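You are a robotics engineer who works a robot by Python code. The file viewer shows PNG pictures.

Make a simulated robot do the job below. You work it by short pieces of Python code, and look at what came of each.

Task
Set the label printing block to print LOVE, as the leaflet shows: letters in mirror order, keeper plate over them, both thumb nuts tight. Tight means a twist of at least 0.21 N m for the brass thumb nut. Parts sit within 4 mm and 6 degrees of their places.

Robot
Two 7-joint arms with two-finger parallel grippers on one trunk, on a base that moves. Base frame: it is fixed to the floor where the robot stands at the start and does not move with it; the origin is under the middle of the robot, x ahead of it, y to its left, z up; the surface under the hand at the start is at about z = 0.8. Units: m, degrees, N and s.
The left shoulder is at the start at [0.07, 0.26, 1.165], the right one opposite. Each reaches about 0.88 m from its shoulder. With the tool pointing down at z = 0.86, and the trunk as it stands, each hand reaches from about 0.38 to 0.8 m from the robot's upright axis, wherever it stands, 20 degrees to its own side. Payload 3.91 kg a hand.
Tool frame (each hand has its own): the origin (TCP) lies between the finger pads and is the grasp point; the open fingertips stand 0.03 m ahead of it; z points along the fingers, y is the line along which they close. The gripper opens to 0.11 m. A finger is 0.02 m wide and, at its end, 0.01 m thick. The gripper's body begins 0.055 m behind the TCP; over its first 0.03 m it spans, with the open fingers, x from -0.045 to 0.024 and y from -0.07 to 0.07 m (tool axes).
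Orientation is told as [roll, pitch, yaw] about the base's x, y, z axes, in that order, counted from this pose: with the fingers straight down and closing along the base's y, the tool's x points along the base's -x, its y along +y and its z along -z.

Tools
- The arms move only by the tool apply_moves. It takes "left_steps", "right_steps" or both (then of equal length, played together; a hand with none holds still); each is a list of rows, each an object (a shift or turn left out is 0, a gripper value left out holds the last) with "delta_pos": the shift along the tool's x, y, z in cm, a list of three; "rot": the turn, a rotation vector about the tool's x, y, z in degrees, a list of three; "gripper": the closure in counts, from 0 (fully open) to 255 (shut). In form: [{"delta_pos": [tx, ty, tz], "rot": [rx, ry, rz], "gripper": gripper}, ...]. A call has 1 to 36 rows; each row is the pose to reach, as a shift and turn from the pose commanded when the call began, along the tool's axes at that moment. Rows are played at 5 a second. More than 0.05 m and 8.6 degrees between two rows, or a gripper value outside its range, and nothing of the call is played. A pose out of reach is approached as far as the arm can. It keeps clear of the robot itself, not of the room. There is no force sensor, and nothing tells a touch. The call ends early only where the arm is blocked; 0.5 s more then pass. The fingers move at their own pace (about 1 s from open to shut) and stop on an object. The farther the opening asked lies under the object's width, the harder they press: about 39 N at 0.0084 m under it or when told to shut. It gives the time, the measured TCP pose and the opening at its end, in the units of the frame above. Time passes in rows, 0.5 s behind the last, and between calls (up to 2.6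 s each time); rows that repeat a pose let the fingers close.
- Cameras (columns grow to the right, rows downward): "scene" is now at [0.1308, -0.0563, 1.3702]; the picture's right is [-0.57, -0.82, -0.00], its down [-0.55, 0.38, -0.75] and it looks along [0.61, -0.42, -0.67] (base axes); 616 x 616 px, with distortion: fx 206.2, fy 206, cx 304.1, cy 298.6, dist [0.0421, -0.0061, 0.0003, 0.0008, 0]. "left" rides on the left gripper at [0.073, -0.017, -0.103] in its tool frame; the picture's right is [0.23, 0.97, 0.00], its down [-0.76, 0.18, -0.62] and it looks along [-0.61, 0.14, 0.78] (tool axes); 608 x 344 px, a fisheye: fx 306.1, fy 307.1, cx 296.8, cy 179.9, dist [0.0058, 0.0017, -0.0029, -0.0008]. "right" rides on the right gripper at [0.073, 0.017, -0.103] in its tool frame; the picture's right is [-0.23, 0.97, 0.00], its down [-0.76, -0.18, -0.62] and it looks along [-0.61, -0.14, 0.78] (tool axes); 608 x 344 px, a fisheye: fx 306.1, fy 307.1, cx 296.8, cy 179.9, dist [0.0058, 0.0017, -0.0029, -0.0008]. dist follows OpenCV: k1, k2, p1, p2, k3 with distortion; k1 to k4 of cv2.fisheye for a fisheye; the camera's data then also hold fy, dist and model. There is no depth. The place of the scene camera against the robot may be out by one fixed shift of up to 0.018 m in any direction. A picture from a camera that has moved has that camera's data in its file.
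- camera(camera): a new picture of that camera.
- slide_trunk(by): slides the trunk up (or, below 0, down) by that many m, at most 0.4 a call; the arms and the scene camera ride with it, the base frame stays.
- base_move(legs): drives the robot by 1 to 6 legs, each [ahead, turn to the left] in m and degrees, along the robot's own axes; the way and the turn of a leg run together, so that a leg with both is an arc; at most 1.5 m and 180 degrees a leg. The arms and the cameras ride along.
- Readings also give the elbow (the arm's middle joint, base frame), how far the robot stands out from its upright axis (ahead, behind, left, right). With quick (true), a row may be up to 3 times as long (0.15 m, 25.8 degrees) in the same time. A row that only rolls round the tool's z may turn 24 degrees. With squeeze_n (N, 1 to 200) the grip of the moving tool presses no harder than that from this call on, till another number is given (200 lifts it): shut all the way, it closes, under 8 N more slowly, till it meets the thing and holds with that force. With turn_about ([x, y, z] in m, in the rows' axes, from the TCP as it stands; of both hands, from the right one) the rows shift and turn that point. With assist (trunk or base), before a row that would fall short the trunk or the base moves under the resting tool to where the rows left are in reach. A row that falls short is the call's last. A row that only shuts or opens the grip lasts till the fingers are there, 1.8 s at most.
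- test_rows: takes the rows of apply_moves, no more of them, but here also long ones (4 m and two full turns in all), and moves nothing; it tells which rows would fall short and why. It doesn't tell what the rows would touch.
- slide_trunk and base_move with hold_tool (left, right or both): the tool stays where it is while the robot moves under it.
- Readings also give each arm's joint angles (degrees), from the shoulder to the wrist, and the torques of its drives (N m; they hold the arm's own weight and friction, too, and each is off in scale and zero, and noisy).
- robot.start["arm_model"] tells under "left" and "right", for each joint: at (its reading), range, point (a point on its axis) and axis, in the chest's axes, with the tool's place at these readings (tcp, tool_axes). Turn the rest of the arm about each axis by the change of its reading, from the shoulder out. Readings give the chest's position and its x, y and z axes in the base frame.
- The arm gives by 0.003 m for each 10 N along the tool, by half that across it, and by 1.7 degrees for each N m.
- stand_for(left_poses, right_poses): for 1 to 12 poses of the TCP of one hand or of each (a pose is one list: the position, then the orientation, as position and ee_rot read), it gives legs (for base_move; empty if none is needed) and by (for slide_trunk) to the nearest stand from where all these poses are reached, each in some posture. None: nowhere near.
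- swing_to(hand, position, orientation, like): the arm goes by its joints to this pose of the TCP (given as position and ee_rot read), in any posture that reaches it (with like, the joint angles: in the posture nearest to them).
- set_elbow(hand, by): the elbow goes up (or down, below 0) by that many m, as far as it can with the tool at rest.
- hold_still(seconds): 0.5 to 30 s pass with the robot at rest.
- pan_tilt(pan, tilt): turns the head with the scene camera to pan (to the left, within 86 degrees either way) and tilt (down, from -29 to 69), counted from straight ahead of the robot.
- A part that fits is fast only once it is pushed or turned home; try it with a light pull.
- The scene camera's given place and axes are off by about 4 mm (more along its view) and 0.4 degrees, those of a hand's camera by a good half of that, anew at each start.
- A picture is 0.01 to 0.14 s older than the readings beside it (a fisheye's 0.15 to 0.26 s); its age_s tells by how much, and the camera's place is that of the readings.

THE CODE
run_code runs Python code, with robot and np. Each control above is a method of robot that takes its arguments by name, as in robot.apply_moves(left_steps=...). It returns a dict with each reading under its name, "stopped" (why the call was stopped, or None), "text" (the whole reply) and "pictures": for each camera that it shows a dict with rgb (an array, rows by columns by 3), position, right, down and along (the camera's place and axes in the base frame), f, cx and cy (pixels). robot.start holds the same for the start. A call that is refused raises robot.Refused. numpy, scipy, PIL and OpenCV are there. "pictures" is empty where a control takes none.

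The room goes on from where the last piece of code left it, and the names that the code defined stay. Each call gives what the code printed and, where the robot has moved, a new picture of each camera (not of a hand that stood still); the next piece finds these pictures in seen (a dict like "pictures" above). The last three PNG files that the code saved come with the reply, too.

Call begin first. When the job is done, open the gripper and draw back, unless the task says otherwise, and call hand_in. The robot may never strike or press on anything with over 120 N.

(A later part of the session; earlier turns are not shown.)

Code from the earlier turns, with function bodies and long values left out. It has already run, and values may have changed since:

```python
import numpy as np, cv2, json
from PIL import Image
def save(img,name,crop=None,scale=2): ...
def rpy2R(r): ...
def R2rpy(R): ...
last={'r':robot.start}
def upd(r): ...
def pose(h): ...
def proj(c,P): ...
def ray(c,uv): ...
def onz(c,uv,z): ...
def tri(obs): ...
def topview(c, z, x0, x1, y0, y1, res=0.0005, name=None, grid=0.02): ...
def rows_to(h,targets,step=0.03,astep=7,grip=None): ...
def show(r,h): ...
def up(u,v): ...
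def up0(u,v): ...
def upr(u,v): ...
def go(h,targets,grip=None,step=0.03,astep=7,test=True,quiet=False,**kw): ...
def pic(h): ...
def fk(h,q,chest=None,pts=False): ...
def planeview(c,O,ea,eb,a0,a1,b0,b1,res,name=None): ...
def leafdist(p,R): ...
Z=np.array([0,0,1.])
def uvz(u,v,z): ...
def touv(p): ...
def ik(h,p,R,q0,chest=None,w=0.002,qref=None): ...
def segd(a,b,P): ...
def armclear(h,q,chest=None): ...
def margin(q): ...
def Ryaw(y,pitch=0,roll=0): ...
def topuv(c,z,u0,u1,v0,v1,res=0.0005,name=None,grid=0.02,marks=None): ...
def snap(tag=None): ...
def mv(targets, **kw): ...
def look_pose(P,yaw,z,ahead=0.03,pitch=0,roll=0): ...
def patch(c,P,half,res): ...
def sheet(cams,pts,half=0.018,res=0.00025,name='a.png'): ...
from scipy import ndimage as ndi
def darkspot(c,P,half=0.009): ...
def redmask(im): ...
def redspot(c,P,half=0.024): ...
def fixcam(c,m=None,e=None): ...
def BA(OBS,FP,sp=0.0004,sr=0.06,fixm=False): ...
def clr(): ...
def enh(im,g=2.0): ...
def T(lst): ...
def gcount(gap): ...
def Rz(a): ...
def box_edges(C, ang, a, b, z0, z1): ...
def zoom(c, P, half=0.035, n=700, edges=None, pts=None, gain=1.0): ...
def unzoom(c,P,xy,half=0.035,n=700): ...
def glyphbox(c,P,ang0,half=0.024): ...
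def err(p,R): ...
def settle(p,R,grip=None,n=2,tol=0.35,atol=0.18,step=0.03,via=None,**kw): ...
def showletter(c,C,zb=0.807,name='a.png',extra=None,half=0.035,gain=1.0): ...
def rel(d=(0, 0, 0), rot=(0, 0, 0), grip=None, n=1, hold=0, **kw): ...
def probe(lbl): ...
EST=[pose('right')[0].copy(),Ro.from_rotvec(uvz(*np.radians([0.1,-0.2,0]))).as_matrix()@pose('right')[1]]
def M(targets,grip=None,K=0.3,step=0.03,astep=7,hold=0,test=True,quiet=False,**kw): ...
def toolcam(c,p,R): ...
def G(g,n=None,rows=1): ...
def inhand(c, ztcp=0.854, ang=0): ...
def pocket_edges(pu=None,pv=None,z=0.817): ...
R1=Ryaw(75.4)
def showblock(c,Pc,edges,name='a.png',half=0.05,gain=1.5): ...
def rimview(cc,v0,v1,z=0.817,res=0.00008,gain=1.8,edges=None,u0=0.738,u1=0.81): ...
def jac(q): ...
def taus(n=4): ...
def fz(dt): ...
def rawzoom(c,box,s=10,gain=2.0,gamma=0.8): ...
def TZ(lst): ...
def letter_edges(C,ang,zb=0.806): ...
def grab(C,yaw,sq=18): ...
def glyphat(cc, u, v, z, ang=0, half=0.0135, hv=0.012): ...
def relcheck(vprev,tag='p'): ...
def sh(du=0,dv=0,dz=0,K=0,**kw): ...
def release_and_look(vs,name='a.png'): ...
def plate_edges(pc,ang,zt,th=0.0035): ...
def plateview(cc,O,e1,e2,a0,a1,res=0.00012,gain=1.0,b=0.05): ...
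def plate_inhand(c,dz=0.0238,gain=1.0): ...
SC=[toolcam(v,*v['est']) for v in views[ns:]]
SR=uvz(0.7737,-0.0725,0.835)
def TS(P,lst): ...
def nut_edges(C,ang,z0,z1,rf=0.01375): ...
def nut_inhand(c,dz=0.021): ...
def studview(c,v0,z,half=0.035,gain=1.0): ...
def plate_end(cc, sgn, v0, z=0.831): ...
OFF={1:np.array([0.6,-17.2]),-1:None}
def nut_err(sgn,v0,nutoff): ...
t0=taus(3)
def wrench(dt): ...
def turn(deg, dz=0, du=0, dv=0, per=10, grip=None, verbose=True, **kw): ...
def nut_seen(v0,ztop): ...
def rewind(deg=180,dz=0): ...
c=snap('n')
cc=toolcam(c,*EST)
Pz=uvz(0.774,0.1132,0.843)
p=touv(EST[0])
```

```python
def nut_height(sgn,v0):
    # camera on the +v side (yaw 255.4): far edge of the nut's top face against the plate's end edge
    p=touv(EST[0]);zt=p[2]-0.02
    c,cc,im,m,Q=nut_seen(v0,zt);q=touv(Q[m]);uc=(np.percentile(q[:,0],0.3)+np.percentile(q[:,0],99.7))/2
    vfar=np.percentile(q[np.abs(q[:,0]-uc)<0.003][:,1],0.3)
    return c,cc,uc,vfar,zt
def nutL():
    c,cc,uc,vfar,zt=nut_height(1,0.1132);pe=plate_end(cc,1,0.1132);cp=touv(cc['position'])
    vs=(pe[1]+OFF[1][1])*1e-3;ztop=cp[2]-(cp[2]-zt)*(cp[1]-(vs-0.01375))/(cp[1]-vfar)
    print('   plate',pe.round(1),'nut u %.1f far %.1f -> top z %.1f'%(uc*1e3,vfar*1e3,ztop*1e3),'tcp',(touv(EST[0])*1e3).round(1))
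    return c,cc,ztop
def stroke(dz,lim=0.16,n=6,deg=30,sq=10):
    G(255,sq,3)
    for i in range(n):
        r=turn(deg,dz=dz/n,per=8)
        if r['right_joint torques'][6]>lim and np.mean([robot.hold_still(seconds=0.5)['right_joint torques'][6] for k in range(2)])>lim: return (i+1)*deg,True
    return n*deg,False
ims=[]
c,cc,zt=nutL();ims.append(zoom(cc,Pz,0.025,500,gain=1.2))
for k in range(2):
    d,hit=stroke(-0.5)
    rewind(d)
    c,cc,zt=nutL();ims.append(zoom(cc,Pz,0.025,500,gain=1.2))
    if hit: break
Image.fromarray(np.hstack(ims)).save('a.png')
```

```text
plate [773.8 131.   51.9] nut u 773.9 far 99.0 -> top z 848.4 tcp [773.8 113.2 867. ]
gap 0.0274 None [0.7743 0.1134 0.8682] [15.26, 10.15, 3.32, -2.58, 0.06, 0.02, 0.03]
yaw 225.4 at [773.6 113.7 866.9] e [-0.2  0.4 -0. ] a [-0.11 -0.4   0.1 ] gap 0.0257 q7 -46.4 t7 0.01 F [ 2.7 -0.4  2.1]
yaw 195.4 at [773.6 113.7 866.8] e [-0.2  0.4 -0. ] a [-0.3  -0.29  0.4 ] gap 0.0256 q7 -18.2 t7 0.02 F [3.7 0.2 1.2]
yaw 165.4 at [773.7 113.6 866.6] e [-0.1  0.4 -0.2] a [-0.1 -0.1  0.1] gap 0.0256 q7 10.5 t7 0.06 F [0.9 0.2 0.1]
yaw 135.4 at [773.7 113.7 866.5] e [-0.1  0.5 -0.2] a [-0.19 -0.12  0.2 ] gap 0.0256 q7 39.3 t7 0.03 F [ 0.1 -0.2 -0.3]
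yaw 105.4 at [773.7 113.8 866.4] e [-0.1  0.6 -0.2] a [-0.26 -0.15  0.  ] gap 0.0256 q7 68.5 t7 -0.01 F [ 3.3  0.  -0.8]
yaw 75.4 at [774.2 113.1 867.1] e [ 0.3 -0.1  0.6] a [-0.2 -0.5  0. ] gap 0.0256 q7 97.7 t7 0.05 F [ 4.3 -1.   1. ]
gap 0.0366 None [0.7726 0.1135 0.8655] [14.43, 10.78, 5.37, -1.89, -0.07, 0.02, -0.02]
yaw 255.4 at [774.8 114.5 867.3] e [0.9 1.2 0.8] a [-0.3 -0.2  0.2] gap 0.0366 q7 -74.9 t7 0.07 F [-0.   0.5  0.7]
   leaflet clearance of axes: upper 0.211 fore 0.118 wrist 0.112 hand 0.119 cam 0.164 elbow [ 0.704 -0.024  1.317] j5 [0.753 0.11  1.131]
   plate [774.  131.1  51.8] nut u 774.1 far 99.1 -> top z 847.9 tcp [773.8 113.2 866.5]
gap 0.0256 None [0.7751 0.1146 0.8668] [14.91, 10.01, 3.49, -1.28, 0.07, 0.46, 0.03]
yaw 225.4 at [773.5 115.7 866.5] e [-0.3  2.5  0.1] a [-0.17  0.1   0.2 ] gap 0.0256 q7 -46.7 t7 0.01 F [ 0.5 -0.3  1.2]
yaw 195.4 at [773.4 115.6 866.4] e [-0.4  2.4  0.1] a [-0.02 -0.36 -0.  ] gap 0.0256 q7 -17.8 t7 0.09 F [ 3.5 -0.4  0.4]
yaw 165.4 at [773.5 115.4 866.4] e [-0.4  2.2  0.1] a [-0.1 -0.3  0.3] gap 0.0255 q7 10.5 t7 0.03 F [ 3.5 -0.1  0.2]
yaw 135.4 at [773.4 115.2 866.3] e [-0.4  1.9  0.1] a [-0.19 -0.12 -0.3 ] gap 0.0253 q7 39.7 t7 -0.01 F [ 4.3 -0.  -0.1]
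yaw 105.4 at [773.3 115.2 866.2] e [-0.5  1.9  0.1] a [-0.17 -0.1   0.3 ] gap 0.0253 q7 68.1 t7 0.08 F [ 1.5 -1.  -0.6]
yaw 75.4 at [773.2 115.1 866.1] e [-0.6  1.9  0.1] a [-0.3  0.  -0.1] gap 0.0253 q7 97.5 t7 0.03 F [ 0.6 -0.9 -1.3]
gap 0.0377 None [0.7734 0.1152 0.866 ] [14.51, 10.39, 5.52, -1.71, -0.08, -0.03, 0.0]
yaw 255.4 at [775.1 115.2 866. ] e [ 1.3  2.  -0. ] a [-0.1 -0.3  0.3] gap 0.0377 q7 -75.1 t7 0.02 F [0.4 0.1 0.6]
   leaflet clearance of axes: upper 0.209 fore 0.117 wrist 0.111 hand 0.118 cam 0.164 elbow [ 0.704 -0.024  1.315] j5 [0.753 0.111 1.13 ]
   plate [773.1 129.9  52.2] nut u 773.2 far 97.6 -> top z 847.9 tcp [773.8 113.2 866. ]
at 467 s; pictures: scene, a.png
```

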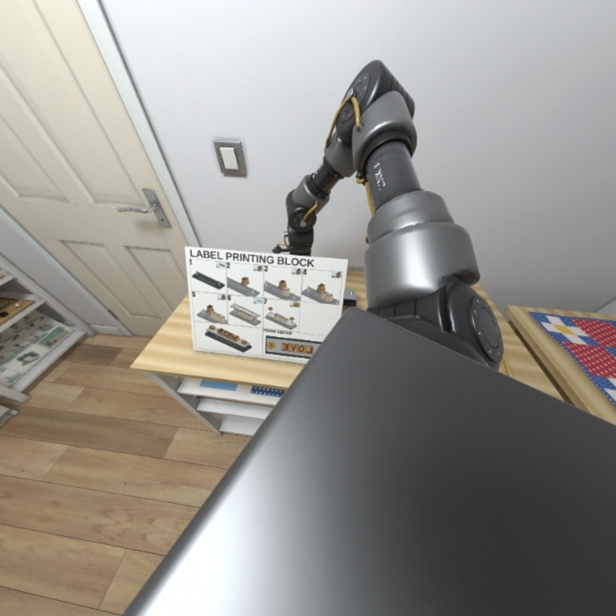

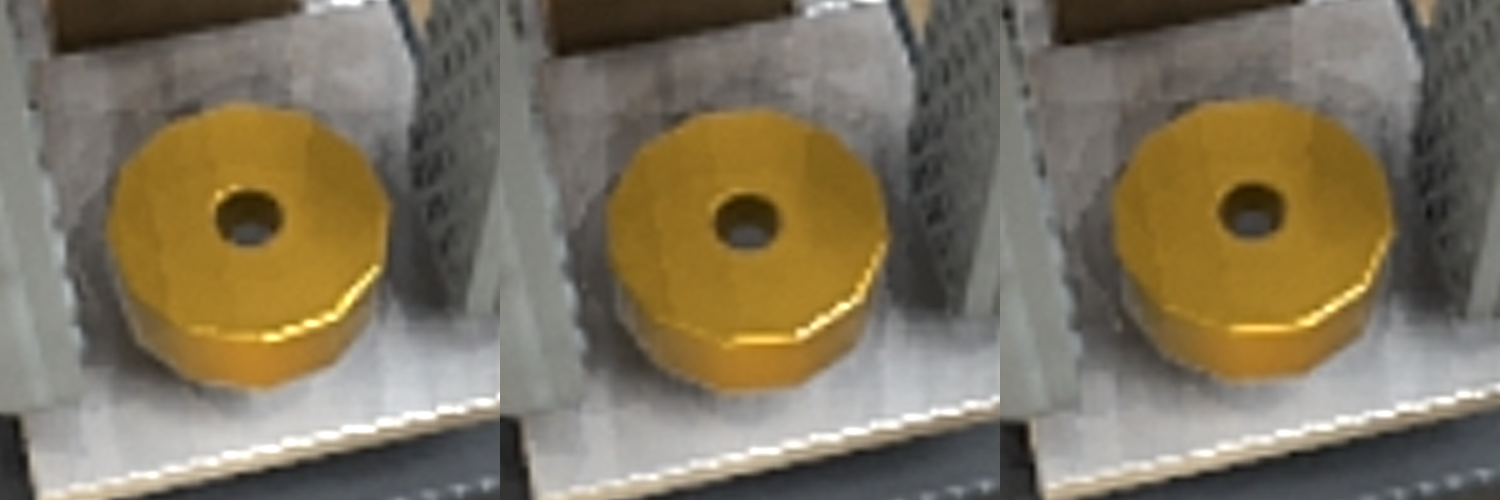

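```python
G(255,20,3)
tb=taus(3);z0=touv(pose('right')[0])[2]
c=snap('n');print(nut_inhand(c)[1]*1e3,plate_end(toolcam(c,*EST),1,0.1132))
for i in range(2):
    sh(0,0,1.2);print('   F',wrench(taus(3)-tb).round(1))
    c=snap('n');print('   ',nut_inhand(c)[1]*1e3,plate_end(toolcam(c,EST[0]-Z*0.0012*(i+1),EST[1]),1,0.1132))
sh(0,0,-2.4);print('   F',wrench(taus(3)-tb).round(1))
```

```text
gap 0.0255 None [0.7743 0.114  0.8644] [16.53, 10.87, 3.54, -3.18, -0.1, -0.34, 0.05]
[  0.84780793   2.73590814 879.        ] [773.25 130.5   52.3 ]
at [0.7745 0.1141 0.8644] e [ 0.7  0.9 -2.8] a [-0.1 -0.1 -0.1] gap 0.0255 q [-47. 133.  -0. 105. -31.  15. -75.] tau [18.37, 11.42, 3.86, -4.36, -0.26, -0.28, 0.04]
   F [-0.4  0.2 -5.5]
    [  0.84869927   2.72486993 879.        ] [773.3 130.5  52.4]
at [0.7748 0.1141 0.8646] e [ 0.9  0.8 -3.8] a [-0.1 -0.1 -0.1] gap 0.0255 q [-47. 133.  -0. 105. -31.  15. -75.] tau [19.39, 11.68, 4.53, -3.64, -0.08, -0.22, -0.01]
   F [ 1.6  0.3 -7.1]
    [  0.83651626   2.72088143 879.        ] [773.3 130.5  52.4]
at [0.7747 0.1141 0.8644] e [ 0.8  0.8 -1.6] a [-0.1 -0.1 -0.1] gap 0.0255 q [-47. 133.  -0. 105. -31.  15. -75.] tau [16.87, 10.9, 3.36, -3.31, -0.29, 0.01, -0.03]
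   F [ 2.2  2.7 -2.6]
at 478 s; pictures: scene, right
```

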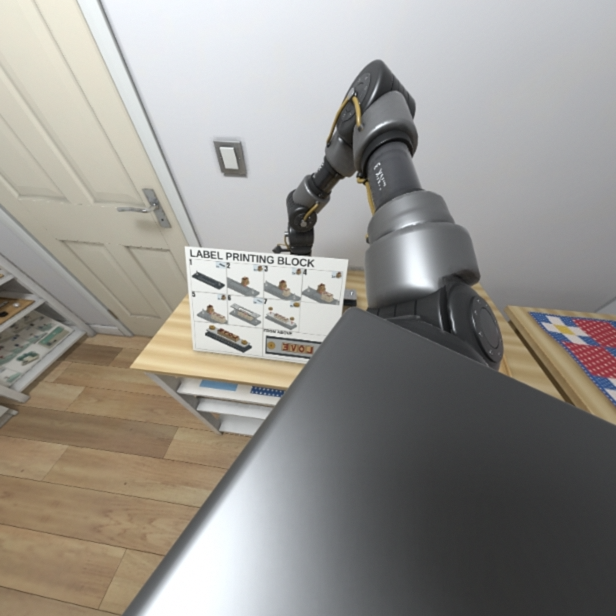

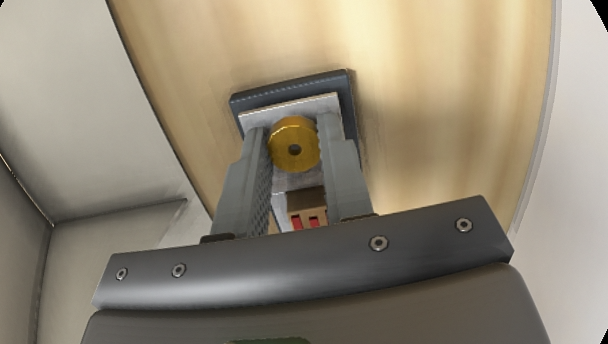

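```python
def stroke(dz,lim=0.17,n=3,deg=60,sq=10):
    r=upd(robot.apply_moves(right_steps=[{'gripper':255}]*3,squeeze_n=sq));log=[]
    for i in range(n):
        r=turn(deg,dz=dz/n,per=10,verbose=False);t7=r['right_joint torques'][6]
        if t7>lim-0.04: t7=np.mean([t7]+[robot.hold_still(seconds=0.5)['right_joint torques'][6] for k in range(3)])
        log.append((round(float(touv(pose('right')[0])[2]*1e3),1),round(float(t7),2),r['right_finger_gap']))
        if t7>lim: print('  stroke',log,'HIT');return (i+1)*deg,True
    print('  stroke',log);return n*deg,False
def rewind(deg=180,dz=0):
    upd(robot.apply_moves(right_steps=[{'gripper':gcount(0.037)}]*2))
    for k in range(2): r=turn(-deg/2,dz=dz/2,per=18,verbose=False)
    q=np.array(r['right_joint angles']);assert armclear('right',q)>0.10
ims=[]
for k in range(5):
    d,hit=stroke(-0.5)
    if hit: break
    rewind(d,dz=0.3)
    c,cc,zt=nutL();ims.append(zoom(cc,Pz,0.022,320,gain=1.2))
Image.fromarray(np.hstack(ims)).save('a.png')
```

```text
stroke [(865.5, 0.02, 0.0254), (865.4, 0.04, 0.0254), (865.3, 0.04, 0.0254)]
   plate [774.  131.3  52.1] nut u 774.1 far 99.3 -> top z 847.2 tcp [773.8 113.2 865.8]
  stroke [(867.2, 0.08, 0.0257), (866.9, 0.11, 0.0257), (865.5, 0.1, 0.0257)]
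   plate [774.3 131.3  52.4] nut u 774.4 far 99.4 -> top z 846.9 tcp [773.8 113.2 865.6]
  stroke [(866.0, 0.07, 0.0255), (865.8, 0.05, 0.0255), (864.2, 0.1, 0.0255)]
   plate [774.7 131.1  52.4] nut u 774.8 far 99.2 -> top z 846.7 tcp [773.8 113.2 865.4]
  stroke [(865.3, 0.08, 0.0254), (865.1, 0.11, 0.0254), (864.9, 0.07, 0.0254)]
   plate [773.6 131.1  52.2] nut u 773.7 far 99.7 -> top z 845.8 tcp [773.8 113.2 865.2]
  stroke [(863.7, 0.05, 0.0258), (863.5, 0.07, 0.0258), (863.3, 0.12, 0.0258)]
   plate [774.1 131.9  52.1] nut u 774.9 far 100.4 -> top z 845.8 tcp [773.8 113.2 865. ]
at 531 s; pictures: scene, right, a.png
```

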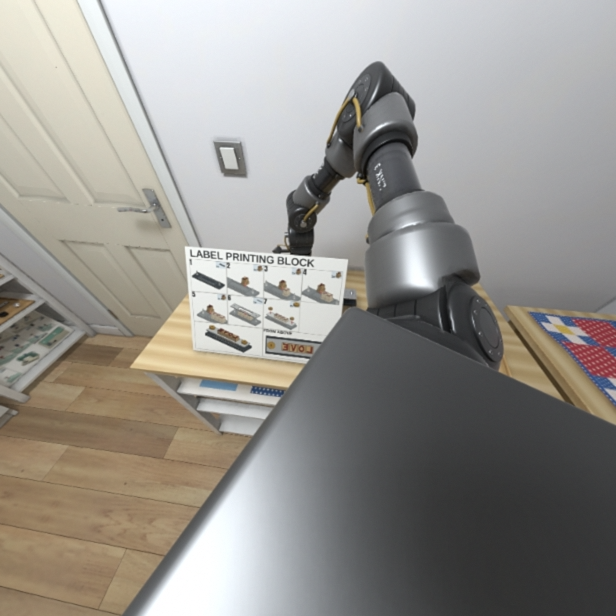

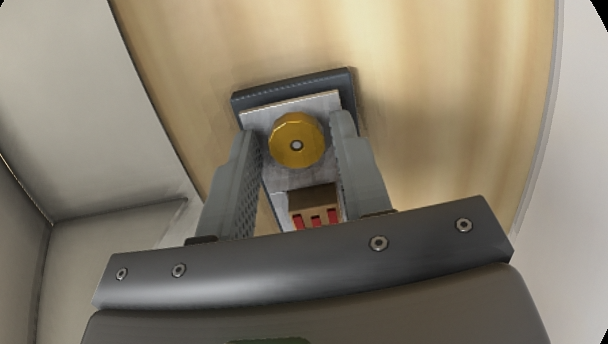

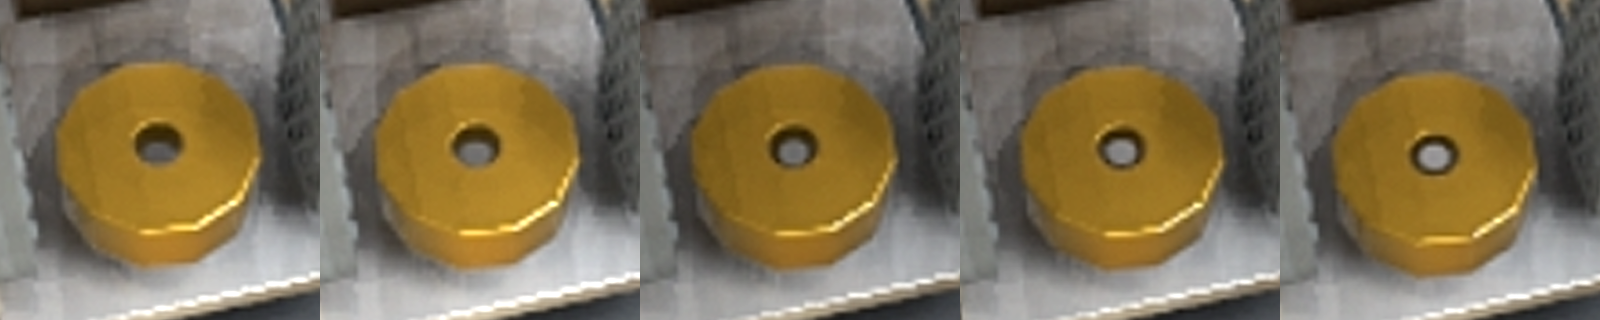

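```python
ims=[]
for k in range(6):
    d,hit=stroke(-0.5,n=6,deg=30)
    if hit: break
    rewind(d,dz=0.45)
    c,cc,zt=nutL();ims.append(zoom(cc,Pz,0.022,280,gain=1.2))
print(hit,d,R2rpy(EST[1]),err(*EST))
if ims: Image.fromarray(np.hstack(ims)).save('a.png')
```

```text
stroke [(864.8, 0.03, 0.0257), (864.7, 0.07, 0.0257), (864.6, 0.08, 0.0257), (864.1, -0.02, 0.0257), (864.0, 0.08, 0.0257), (864.1, 0.05, 0.0257)]
   plate [772.4 131.3  52.1] nut u 773.4 far 99.5 -> top z 846.1 tcp [773.8 113.2 865. ]
  stroke [(864.4, 0.03, 0.0256), (864.3, 0.08, 0.0256), (864.2, 0.06, 0.0256), (864.1, 0.1, 0.0256), (864.0, 0.12, 0.0256), (863.9, 0.09, 0.0256)]
   plate [773.1 131.3  51.8] nut u 774.0 far 99.6 -> top z 845.9 tcp [773.8 113.2 864.9]
  stroke [(863.2, -0.01, 0.0259), (863.3, -0.02, 0.0259), (863.3, 0.11, 0.0259), (863.3, 0.11, 0.0259), (863.3, 0.12, 0.0259), (863.2, 0.12, 0.0259)]
   plate [773.  132.   51.5] nut u 773.9 far 100.7 -> top z 845.3 tcp [773.8 113.2 864.9]
  stroke [(863.3, 0.11, 0.0259), (863.3, 0.05, 0.0273), (862.9, 0.1, 0.0268), (863.2, -0.04, 0.0265), (863.5, 0.11, 0.0273), (862.7, 0.08, 0.0264)]
   plate [772.8 132.3  51.5] nut u 773.7 far 100.6 -> top z 845.8 tcp [773.8 113.2 864.8]
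  stroke [(863.7, -0.04, 0.0268), (863.6, 0.07, 0.0276), (862.9, 0.14, 0.0265), (863.4, -0.01, 0.027), (863.9, 0.12, 0.0273), (863.5, 0.13, 0.0263)]
   plate [772.9 131.6  51.6] nut u 773.8 far 99.6 -> top z 846.2 tcp [773.8 113.2 864.8]
  stroke [(864.6, -0.03, 0.0272), (864.1, 0.08, 0.0274), (863.2, 0.15, 0.0254), (863.0, -0.03, 0.0272), (863.0, 0.07, 0.0272), (862.9, -0.01, 0.0258)]
   plate [773.  132.5  52. ] nut u 773.9 far 100.2 -> top z 846.6 tcp [773.8 113.2 864.7]
False 180 [   0.     0.  -104.6] (array([-0.46670167, -0.97103087, -2.8       ]), array([-0.19921369, -0.30052261,  0.30052261]))
at 619 s; pictures: scene, a.png
```

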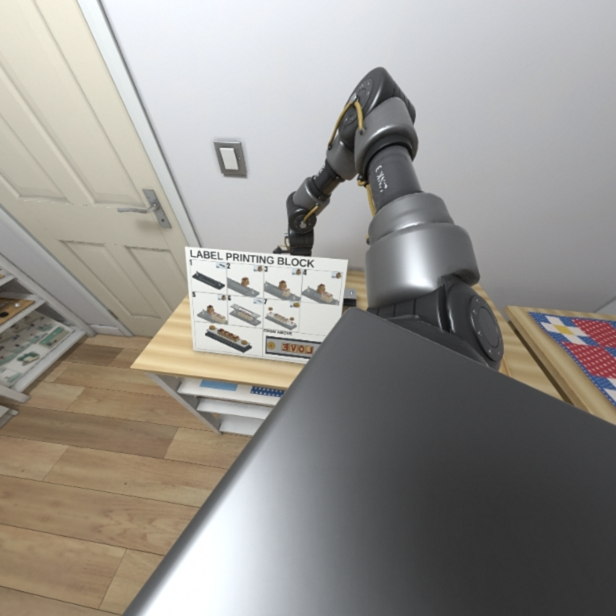

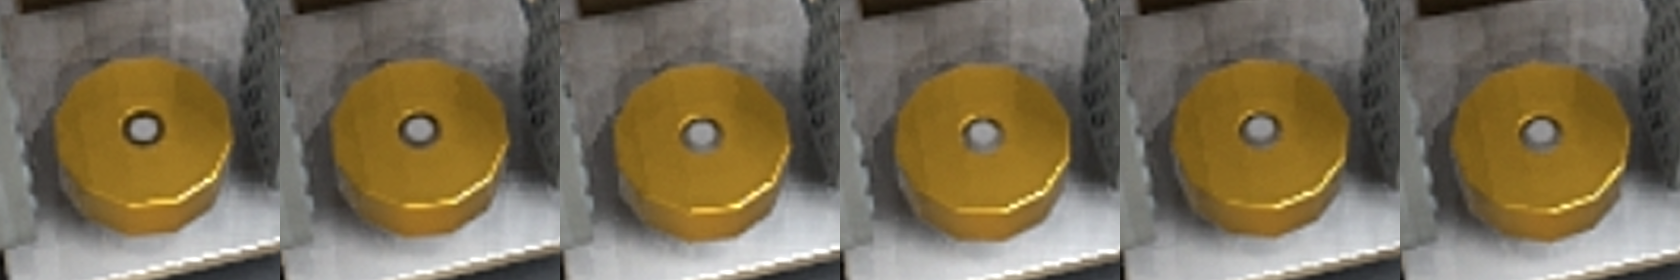

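```python
def t7(n=6): return np.mean([upd(robot.hold_still(seconds=0.5))['right_joint torques'][6] for k in range(n)])
T7Z=t7(12);print('zero',T7Z.round(3))
cb=snap('before');ccb=toolcam(cb,*EST)
sh(0,0,0.8,quiet=True)
G(255,45,4)
print('gripped',(t7()-T7Z).round(3),err(*EST)[1].round(2))
tot=0
for i in range(15):
    r=turn(2,verbose=False);tot+=2;t=t7(4)-T7Z
    print(tot,'twist %.3f'%t,'gap',last['r']['right_finger_gap'],'lag',err(*EST)[1][2].round(2))
    if t>0.27: break
c=snap('n');cc=toolcam(c,*EST)
Image.fromarray(np.hstack([rimview(k,0.06,0.145,z=0.831,res=0.00012,gain=1.3,u0=0.73,u1=0.82) for k in(ccb,cc)])).save('a.png')
```

```text
zero 0.03
gap 0.025 None [0.7737 0.1125 0.864 ] [15.35, 10.38, 3.66, -2.37, -0.04, -0.08, 0.02]
gripped 0.012 [-0.2 -0.3  0.3]
2 twist 0.110 gap 0.025 lag 0.3
4 twist 0.088 gap 0.025 lag 0.3
6 twist 0.112 gap 0.025 lag 0.4
8 twist 0.105 gap 0.025 lag 0.5
10 twist 0.103 gap 0.025 lag 0.5
12 twist 0.092 gap 0.025 lag 0.3
14 twist 0.087 gap 0.025 lag 0.4
16 twist 0.122 gap 0.025 lag 0.5
18 twist 0.130 gap 0.025 lag 0.4
20 twist 0.108 gap 0.025 lag 0.5
22 twist 0.128 gap 0.025 lag 0.5
24 twist 0.120 gap 0.025 lag 0.5
26 twist 0.113 gap 0.025 lag 0.5
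28 twist 0.140 gap 0.025 lag 0.4
30 twist 0.120 gap 0.025 lag 0.5
at 669 s; pictures: scene, right, a.png
```

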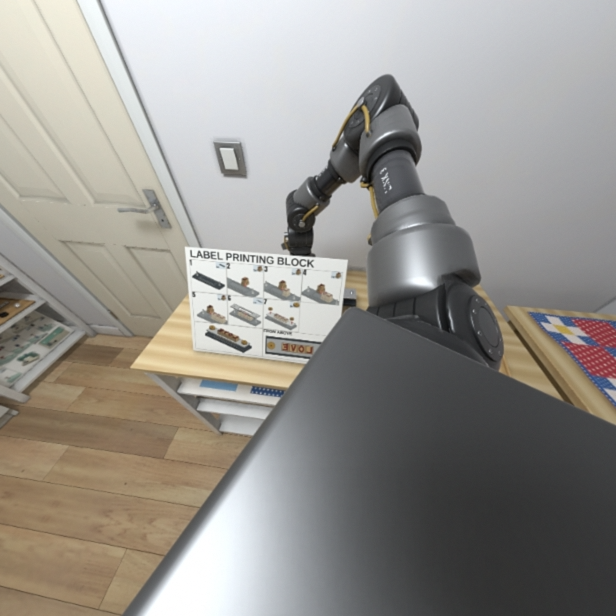

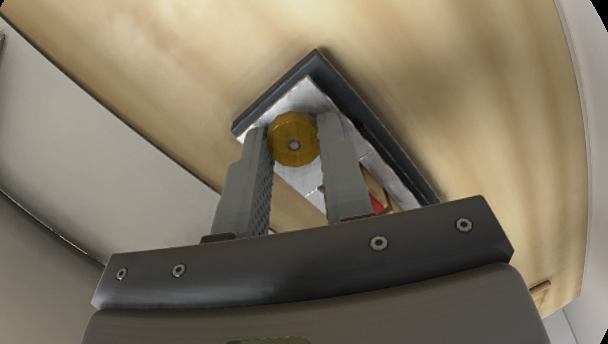

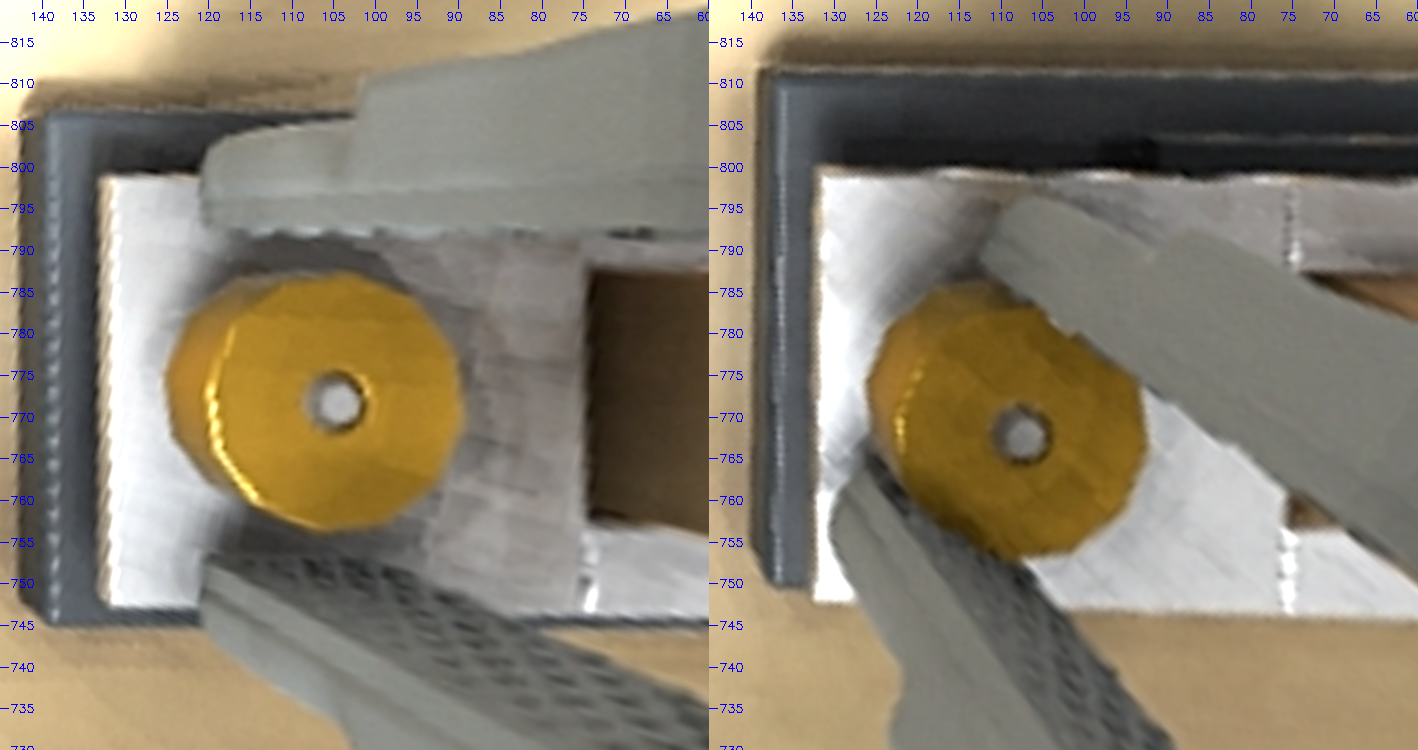

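```python
G(gcount(0.04),None,3)
p=touv(EST[0])
M([(uvz(p[0],p[1],0.91),EST[1])],step=0.012)
M([(uvz(0.80,0.02,0.915),Ryaw(165.4))],grip=0)
c1=snap('insp');cc1=toolcam(c1,*EST)
M([(uvz(0.775,-0.09,0.905),R1)])
c2=snap('insp');cc2=toolcam(c2,*EST)
Image.fromarray(rimview(cc1,-0.11,0.15,z=0.831,res=0.00016,gain=1.0,u0=0.725,u1=0.83)).save('a.png')
Image.fromarray(np.hstack([zoom(SC[5],SR,0.04,800),zoom(cc2,SR,0.04,800)])).save('b.png')
```

```text
gap 0.0402 None [0.7747 0.1148 0.8634] [15.34, 10.09, 3.86, -2.29, -0.08, -0.01, 0.03]
at [0.7741 0.1129 0.9076] e [ 0.3 -0.4 -2.4] a [ 0.17 -0.1   0.2 ] gap 0.0402 q [-40. 129.   4. 106. -41.  18. -48.] tau [14.11, 12.42, 4.15, -3.01, -0.08, 0.04, 0.0]
at [0.7991 0.0211 0.9148] e [-0.9  1.1 -0.2] a [ 0.1 -0.1 -0.2] gap 0.1099 q [-22. 116.  -7. 107. -54.  14.  -2.] tau [9.45, 18.38, 5.88, -2.09, -0.04, -0.1, 0.05]
at [ 0.7746 -0.0901  0.9055] e [-0.4 -0.1  0.5] a [ 0.1  0.1 -0.2] gap 0.1099 q [ 15. 114. -46. 115. -55.  10.  78.] tau [4.43, 19.19, 5.61, -1.76, -0.11, -0.05, 0.04]
at 678 s; pictures: scene, right, a.png, b.png
```

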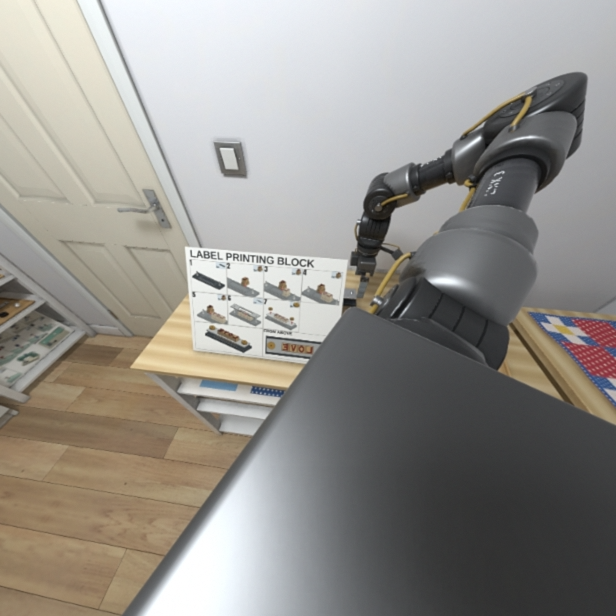

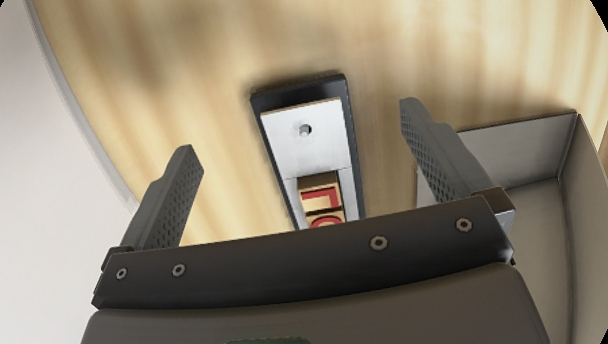

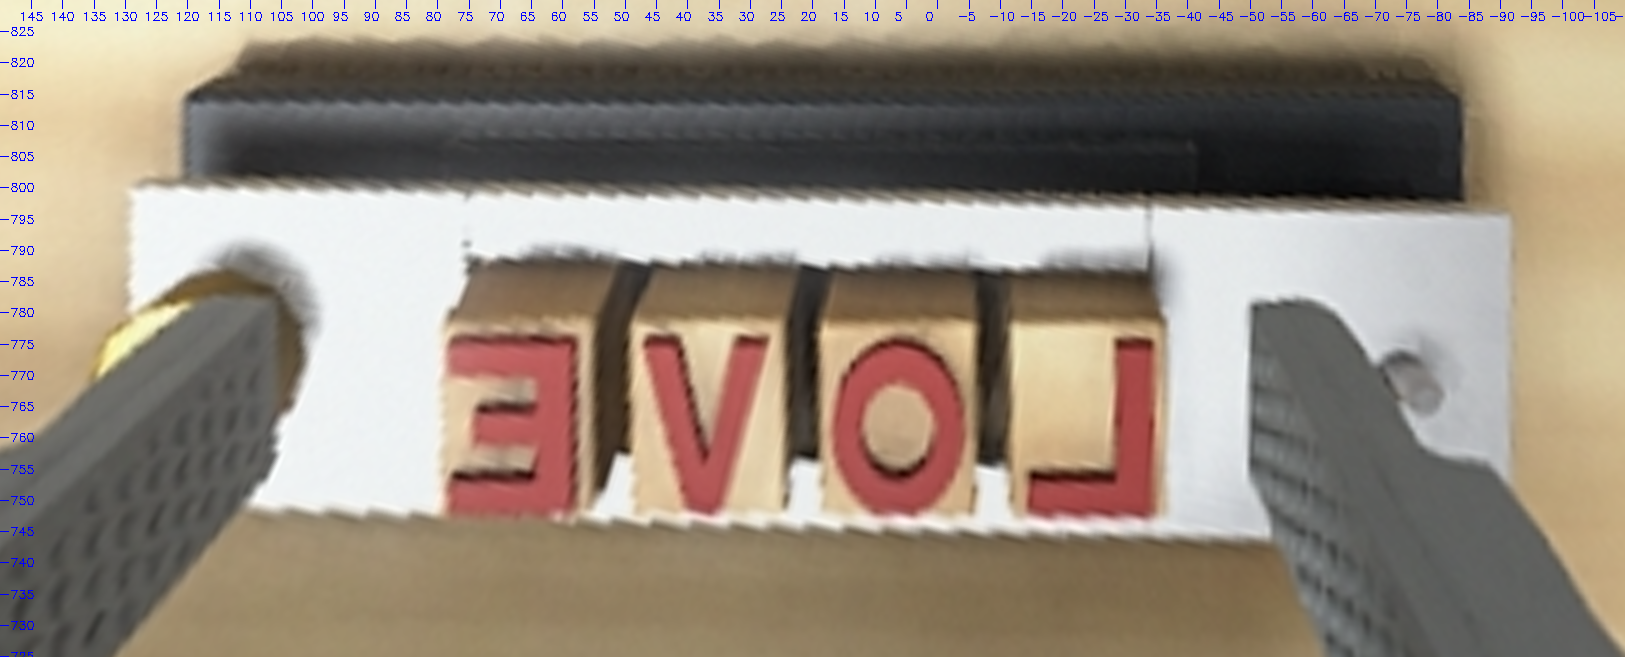

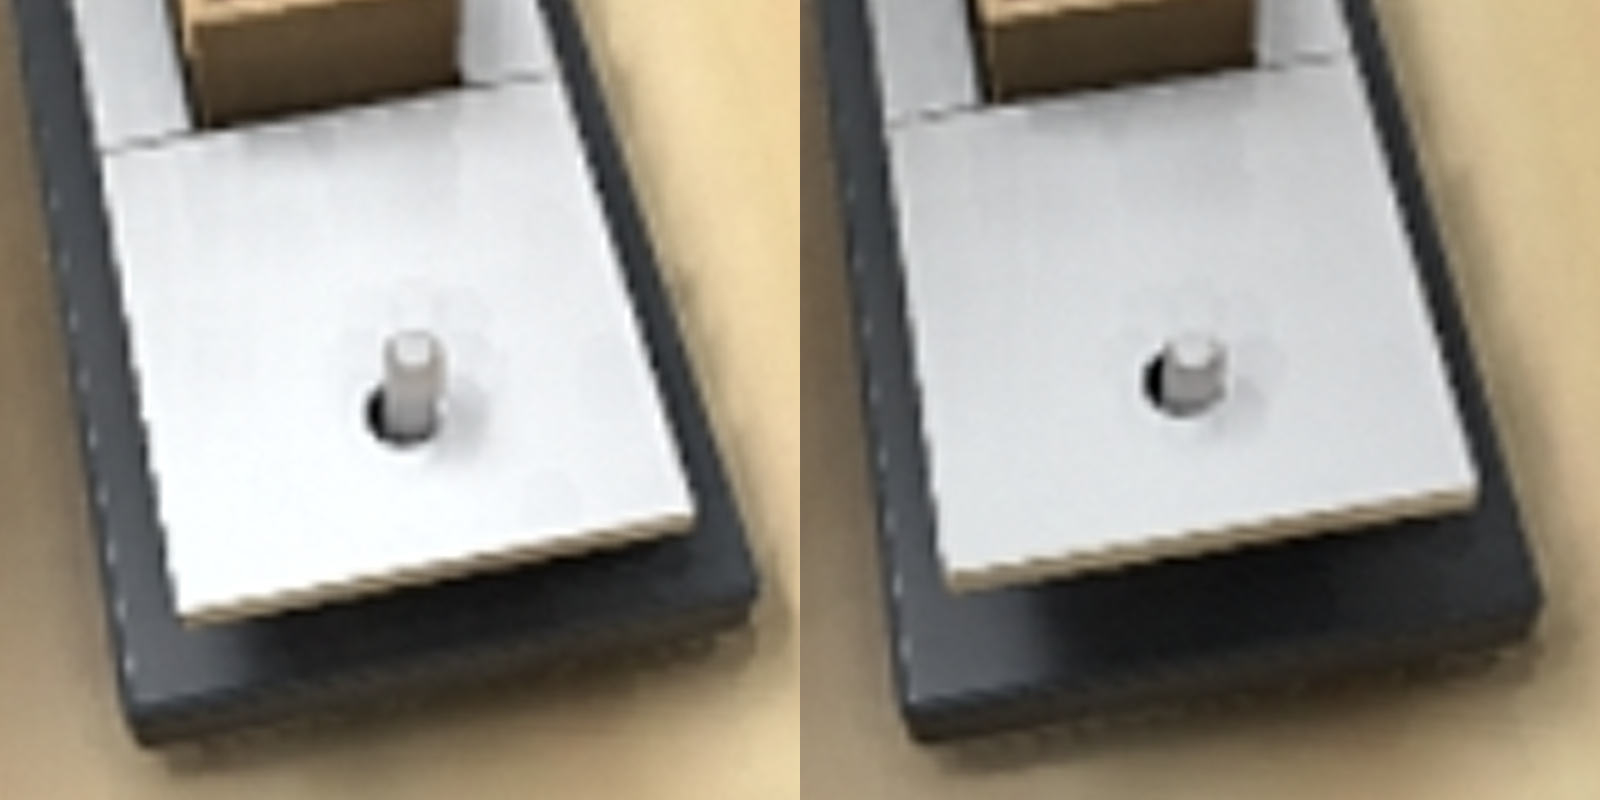

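```python
M([(uvz(0.774,-0.05,0.91),R1),(uvz(0.774,0.1132,0.91),Ryaw(90.4))],grip=gcount(0.038));clr()
M([(uvz(0.774,0.1132,0.885),Ryaw(90.4))],step=0.01)
def nut_here(v0,ztop=0.844):
    c,cc,im,m,Q=nut_seen(v0,ztop)
    f=im.astype(float)+1;hole=m&ndi.binary_erosion(m,iterations=60)&((f[...,2]/f[...,0]>0.55)|(f[...,0]<0.55*np.median(f[...,0][m])))
    hole=ndi.binary_fill_holes(ndi.binary_closing(hole,iterations=4));lab,n=ndi.label(hole);hole=lab==1+np.argmax(ndi.sum(hole,lab,range(1,n+1)))
    P=touv(Q[hole].mean(0));print('   nut centre',(P[:2]*1e3).round(1),'d',round(2*np.sqrt(hole.sum()/np.pi)*0.1,1),'tcp',(touv(EST[0])*1e3).round(1))
    return P,cc
P,cc=nut_here(0.1132)
M([(uvz(P[0],P[1],0.8655),Ryaw(90.4))],step=0.005,K=0)
P,cc=nut_here(0.1132);clr()
Image.fromarray(zoom(cc,Pz,0.035,800,gain=1.2)).save('a.png')
```

```text
at [0.7747 0.1135 0.9073] e [ 0.7  0.3 -2.7] a [0.07 0.12 0.  ] gap 0.0381 q [-43. 122.  17. 104. -55.  15.  83.] tau [14.39, 11.85, 5.28, -1.97, -0.11, -0.1, -0.04]
   leaflet clearance of axes: upper 0.203 fore 0.147 wrist 0.124 hand 0.119 cam 0.129 elbow [ 0.718 -0.087  1.294] j5 [0.754 0.11  1.174]
at [0.7749 0.1137 0.8844] e [ 0.9  0.5 -0.6] a [0.07 0.12 0.  ] gap 0.0381 q [-47. 121.  17. 104. -52.  13.  83.] tau [14.83, 11.13, 5.38, -1.99, -0.06, -0.12, 0.02]
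   nut centre [774.1 114.5] d 6.3 tcp [774.3 113.3 884.8]
at [0.773  0.1156 0.8661] e [-1.1  1.1  0.6] a [0.07 0.12 0.  ] gap 0.0381 q [-51. 122.  18. 103. -50.  12.  84.] tau [14.57, 10.89, 5.29, -1.78, -0.06, -0.1, 0.08]
   nut centre [774.7 113.1] d 5.9 tcp [774.1 114.5 865.5]
   leaflet clearance of axes: upper 0.186 fore 0.123 wrist 0.115 hand 0.119 cam 0.149 elbow [ 0.725 -0.072  1.272] j5 [0.758 0.113 1.132]
at 683 s; pictures: scene, right, a.png
```

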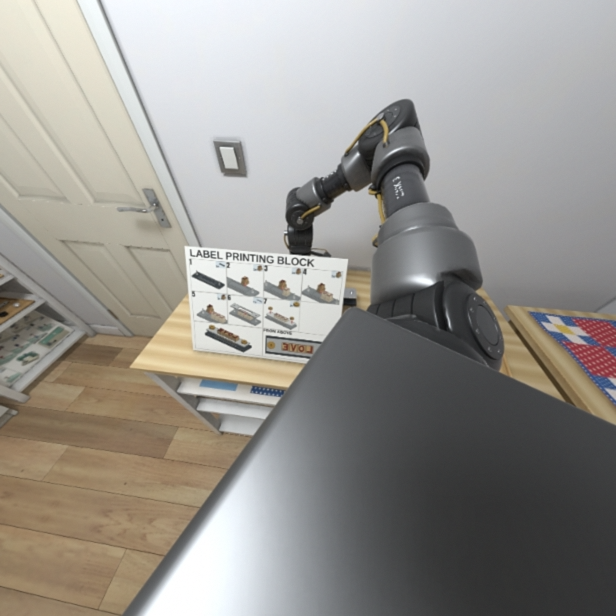

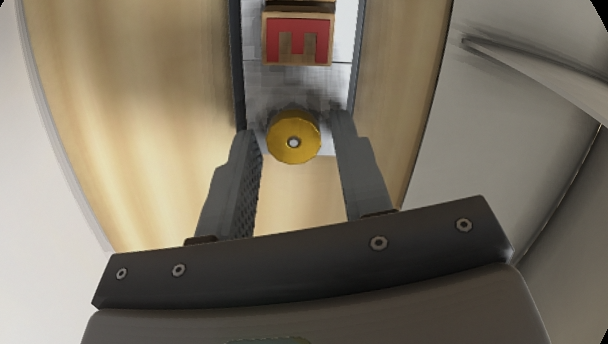

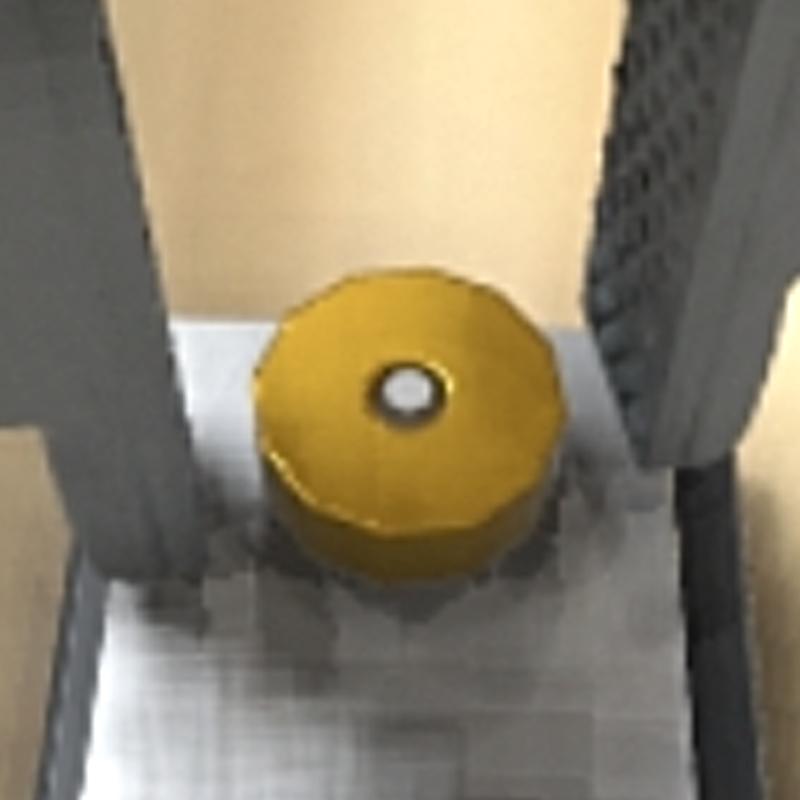

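```python
M([(uvz(0.7744,0.1135,0.8655),Ryaw(90.4))],K=0)
def edgeview(c): return rimview(toolcam(c,*EST),-0.03,0.145,z=0.831,res=0.00012,gain=1.0,u0=0.785,u1=0.82)
ims=[]
for k in range(3):
    G(255,25,3)
    turn(-45,dz=0.12,per=8);turn(-45,dz=0.12,per=8)
    if k==0: ims.append(edgeview(snap('e')))
    turn(-90,dz=0.25,per=10)
    upd(robot.apply_moves(right_steps=[{'gripper':gcount(0.038)}]*2))
    turn(90,per=18,verbose=False);ims.append(edgeview(snap('e')))
    if k<2: turn(90,per=18,verbose=False)
    clr()
Image.fromarray(np.vstack(ims)).save('a.png')
```

```text
at [0.7743 0.1143 0.866 ] e [-0.1  0.8  0.5] a [0.17 0.15 0.  ] gap 0.0381 q [-50. 122.  18. 103. -50.  12.  83.] tau [14.97, 10.09, 4.87, -1.66, -0.07, -0.11, -0.02]
gap 0.0252 None [0.7742 0.1146 0.8656] [14.9, 9.67, 4.98, -2.16, -0.05, 0.01, -0.01]
yaw 135.4 at [774.1 114.2 865.6] e [-0.3  0.7 -0. ] a [-0.09  0.05 -0.  ] gap 0.0252 q7 40.3 t7 -0.07 F [ 0.5  1.9 -2.6]
yaw 180.4 at [774.  113.9 865.7] e [-0.4  0.4 -0. ] a [-0.19 -0.05  0.3 ] gap 0.0252 q7 -3.0 t7 -0.03 F [-0.1  2.1  0.7]
yaw 270.4 at [774.1 112.9 865.2] e [-0.3 -0.6 -0.8] a [-0.17 -0.15  0.2 ] gap 0.0252 q7 -89.2 t7 0.14 F [ 0.2 -0.1  0.8]
   leaflet clearance of axes: upper 0.184 fore 0.124 wrist 0.116 hand 0.120 cam 0.149 elbow [ 0.728 -0.076  1.268] j5 [0.76  0.113 1.133]
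gap 0.0253 None [0.7745 0.113  0.8672] [14.55, 10.36, 5.03, -2.09, -0.06, -0.16, 0.02]
yaw 135.4 at [774.4 114.9 866.3] e [0.  1.4 0.2] a [-0.24 -0.21 -0.  ] gap 0.0253 q7 39.1 t7 0.01 F [ 2.2 -1.1 -0.1]
yaw 180.4 at [774.4 115.1 866.5] e [-0.   1.6  0.3] a [ 0.01 -0.41  0.3 ] gap 0.0253 q7 -4.0 t7 0.06 F [ 4.  -0.1  0.7]
yaw 270.4 at [772.9 114.  867.2] e [-1.5  0.5  0.7] a [-0.04 -0.22  0.3 ] gap 0.0253 q7 -89.4 t7 -0.01 F [-0.   2.6  2.3]
   leaflet clearance of axes: upper 0.183 fore 0.125 wrist 0.116 hand 0.120 cam 0.149 elbow [ 0.729 -0.079  1.266] j5 [0.76  0.111 1.133]
gap 0.0251 None [0.7746 0.1129 0.8657] [14.24, 10.24, 5.26, -0.27, -0.04, 0.44, 0.06]
yaw 135.4 at [774.8 113.1 865.8] e [ 0.4 -0.4 -0.8] a [ 0.17 -0.1   0.2 ] gap 0.0251 q7 39.2 t7 0.03 F [ 4.8  0.  -2.3]
yaw 180.4 at [774.8 113.5 865.9] e [ 0.4 -0.  -0.8] a [ 0.01 -0.41  0.1 ] gap 0.0251 q7 -3.6 t7 0.07 F [3.5 1.1 0.5]
yaw 270.4 at [773.1 114.5 867.5] e [-1.3  1.   0.5] a [ 0.08 -0.29  0.2 ] gap 0.0251 q7 -89.6 t7 0.05 F [0.1 2.6 1.2]
   leaflet clearance of axes: upper 0.196 fore 0.122 wrist 0.115 hand 0.120 cam 0.221 elbow [ 0.719 -0.056  1.292] j5 [0.757 0.111 1.133]
at 715 s; pictures: scene, right, a.png
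```

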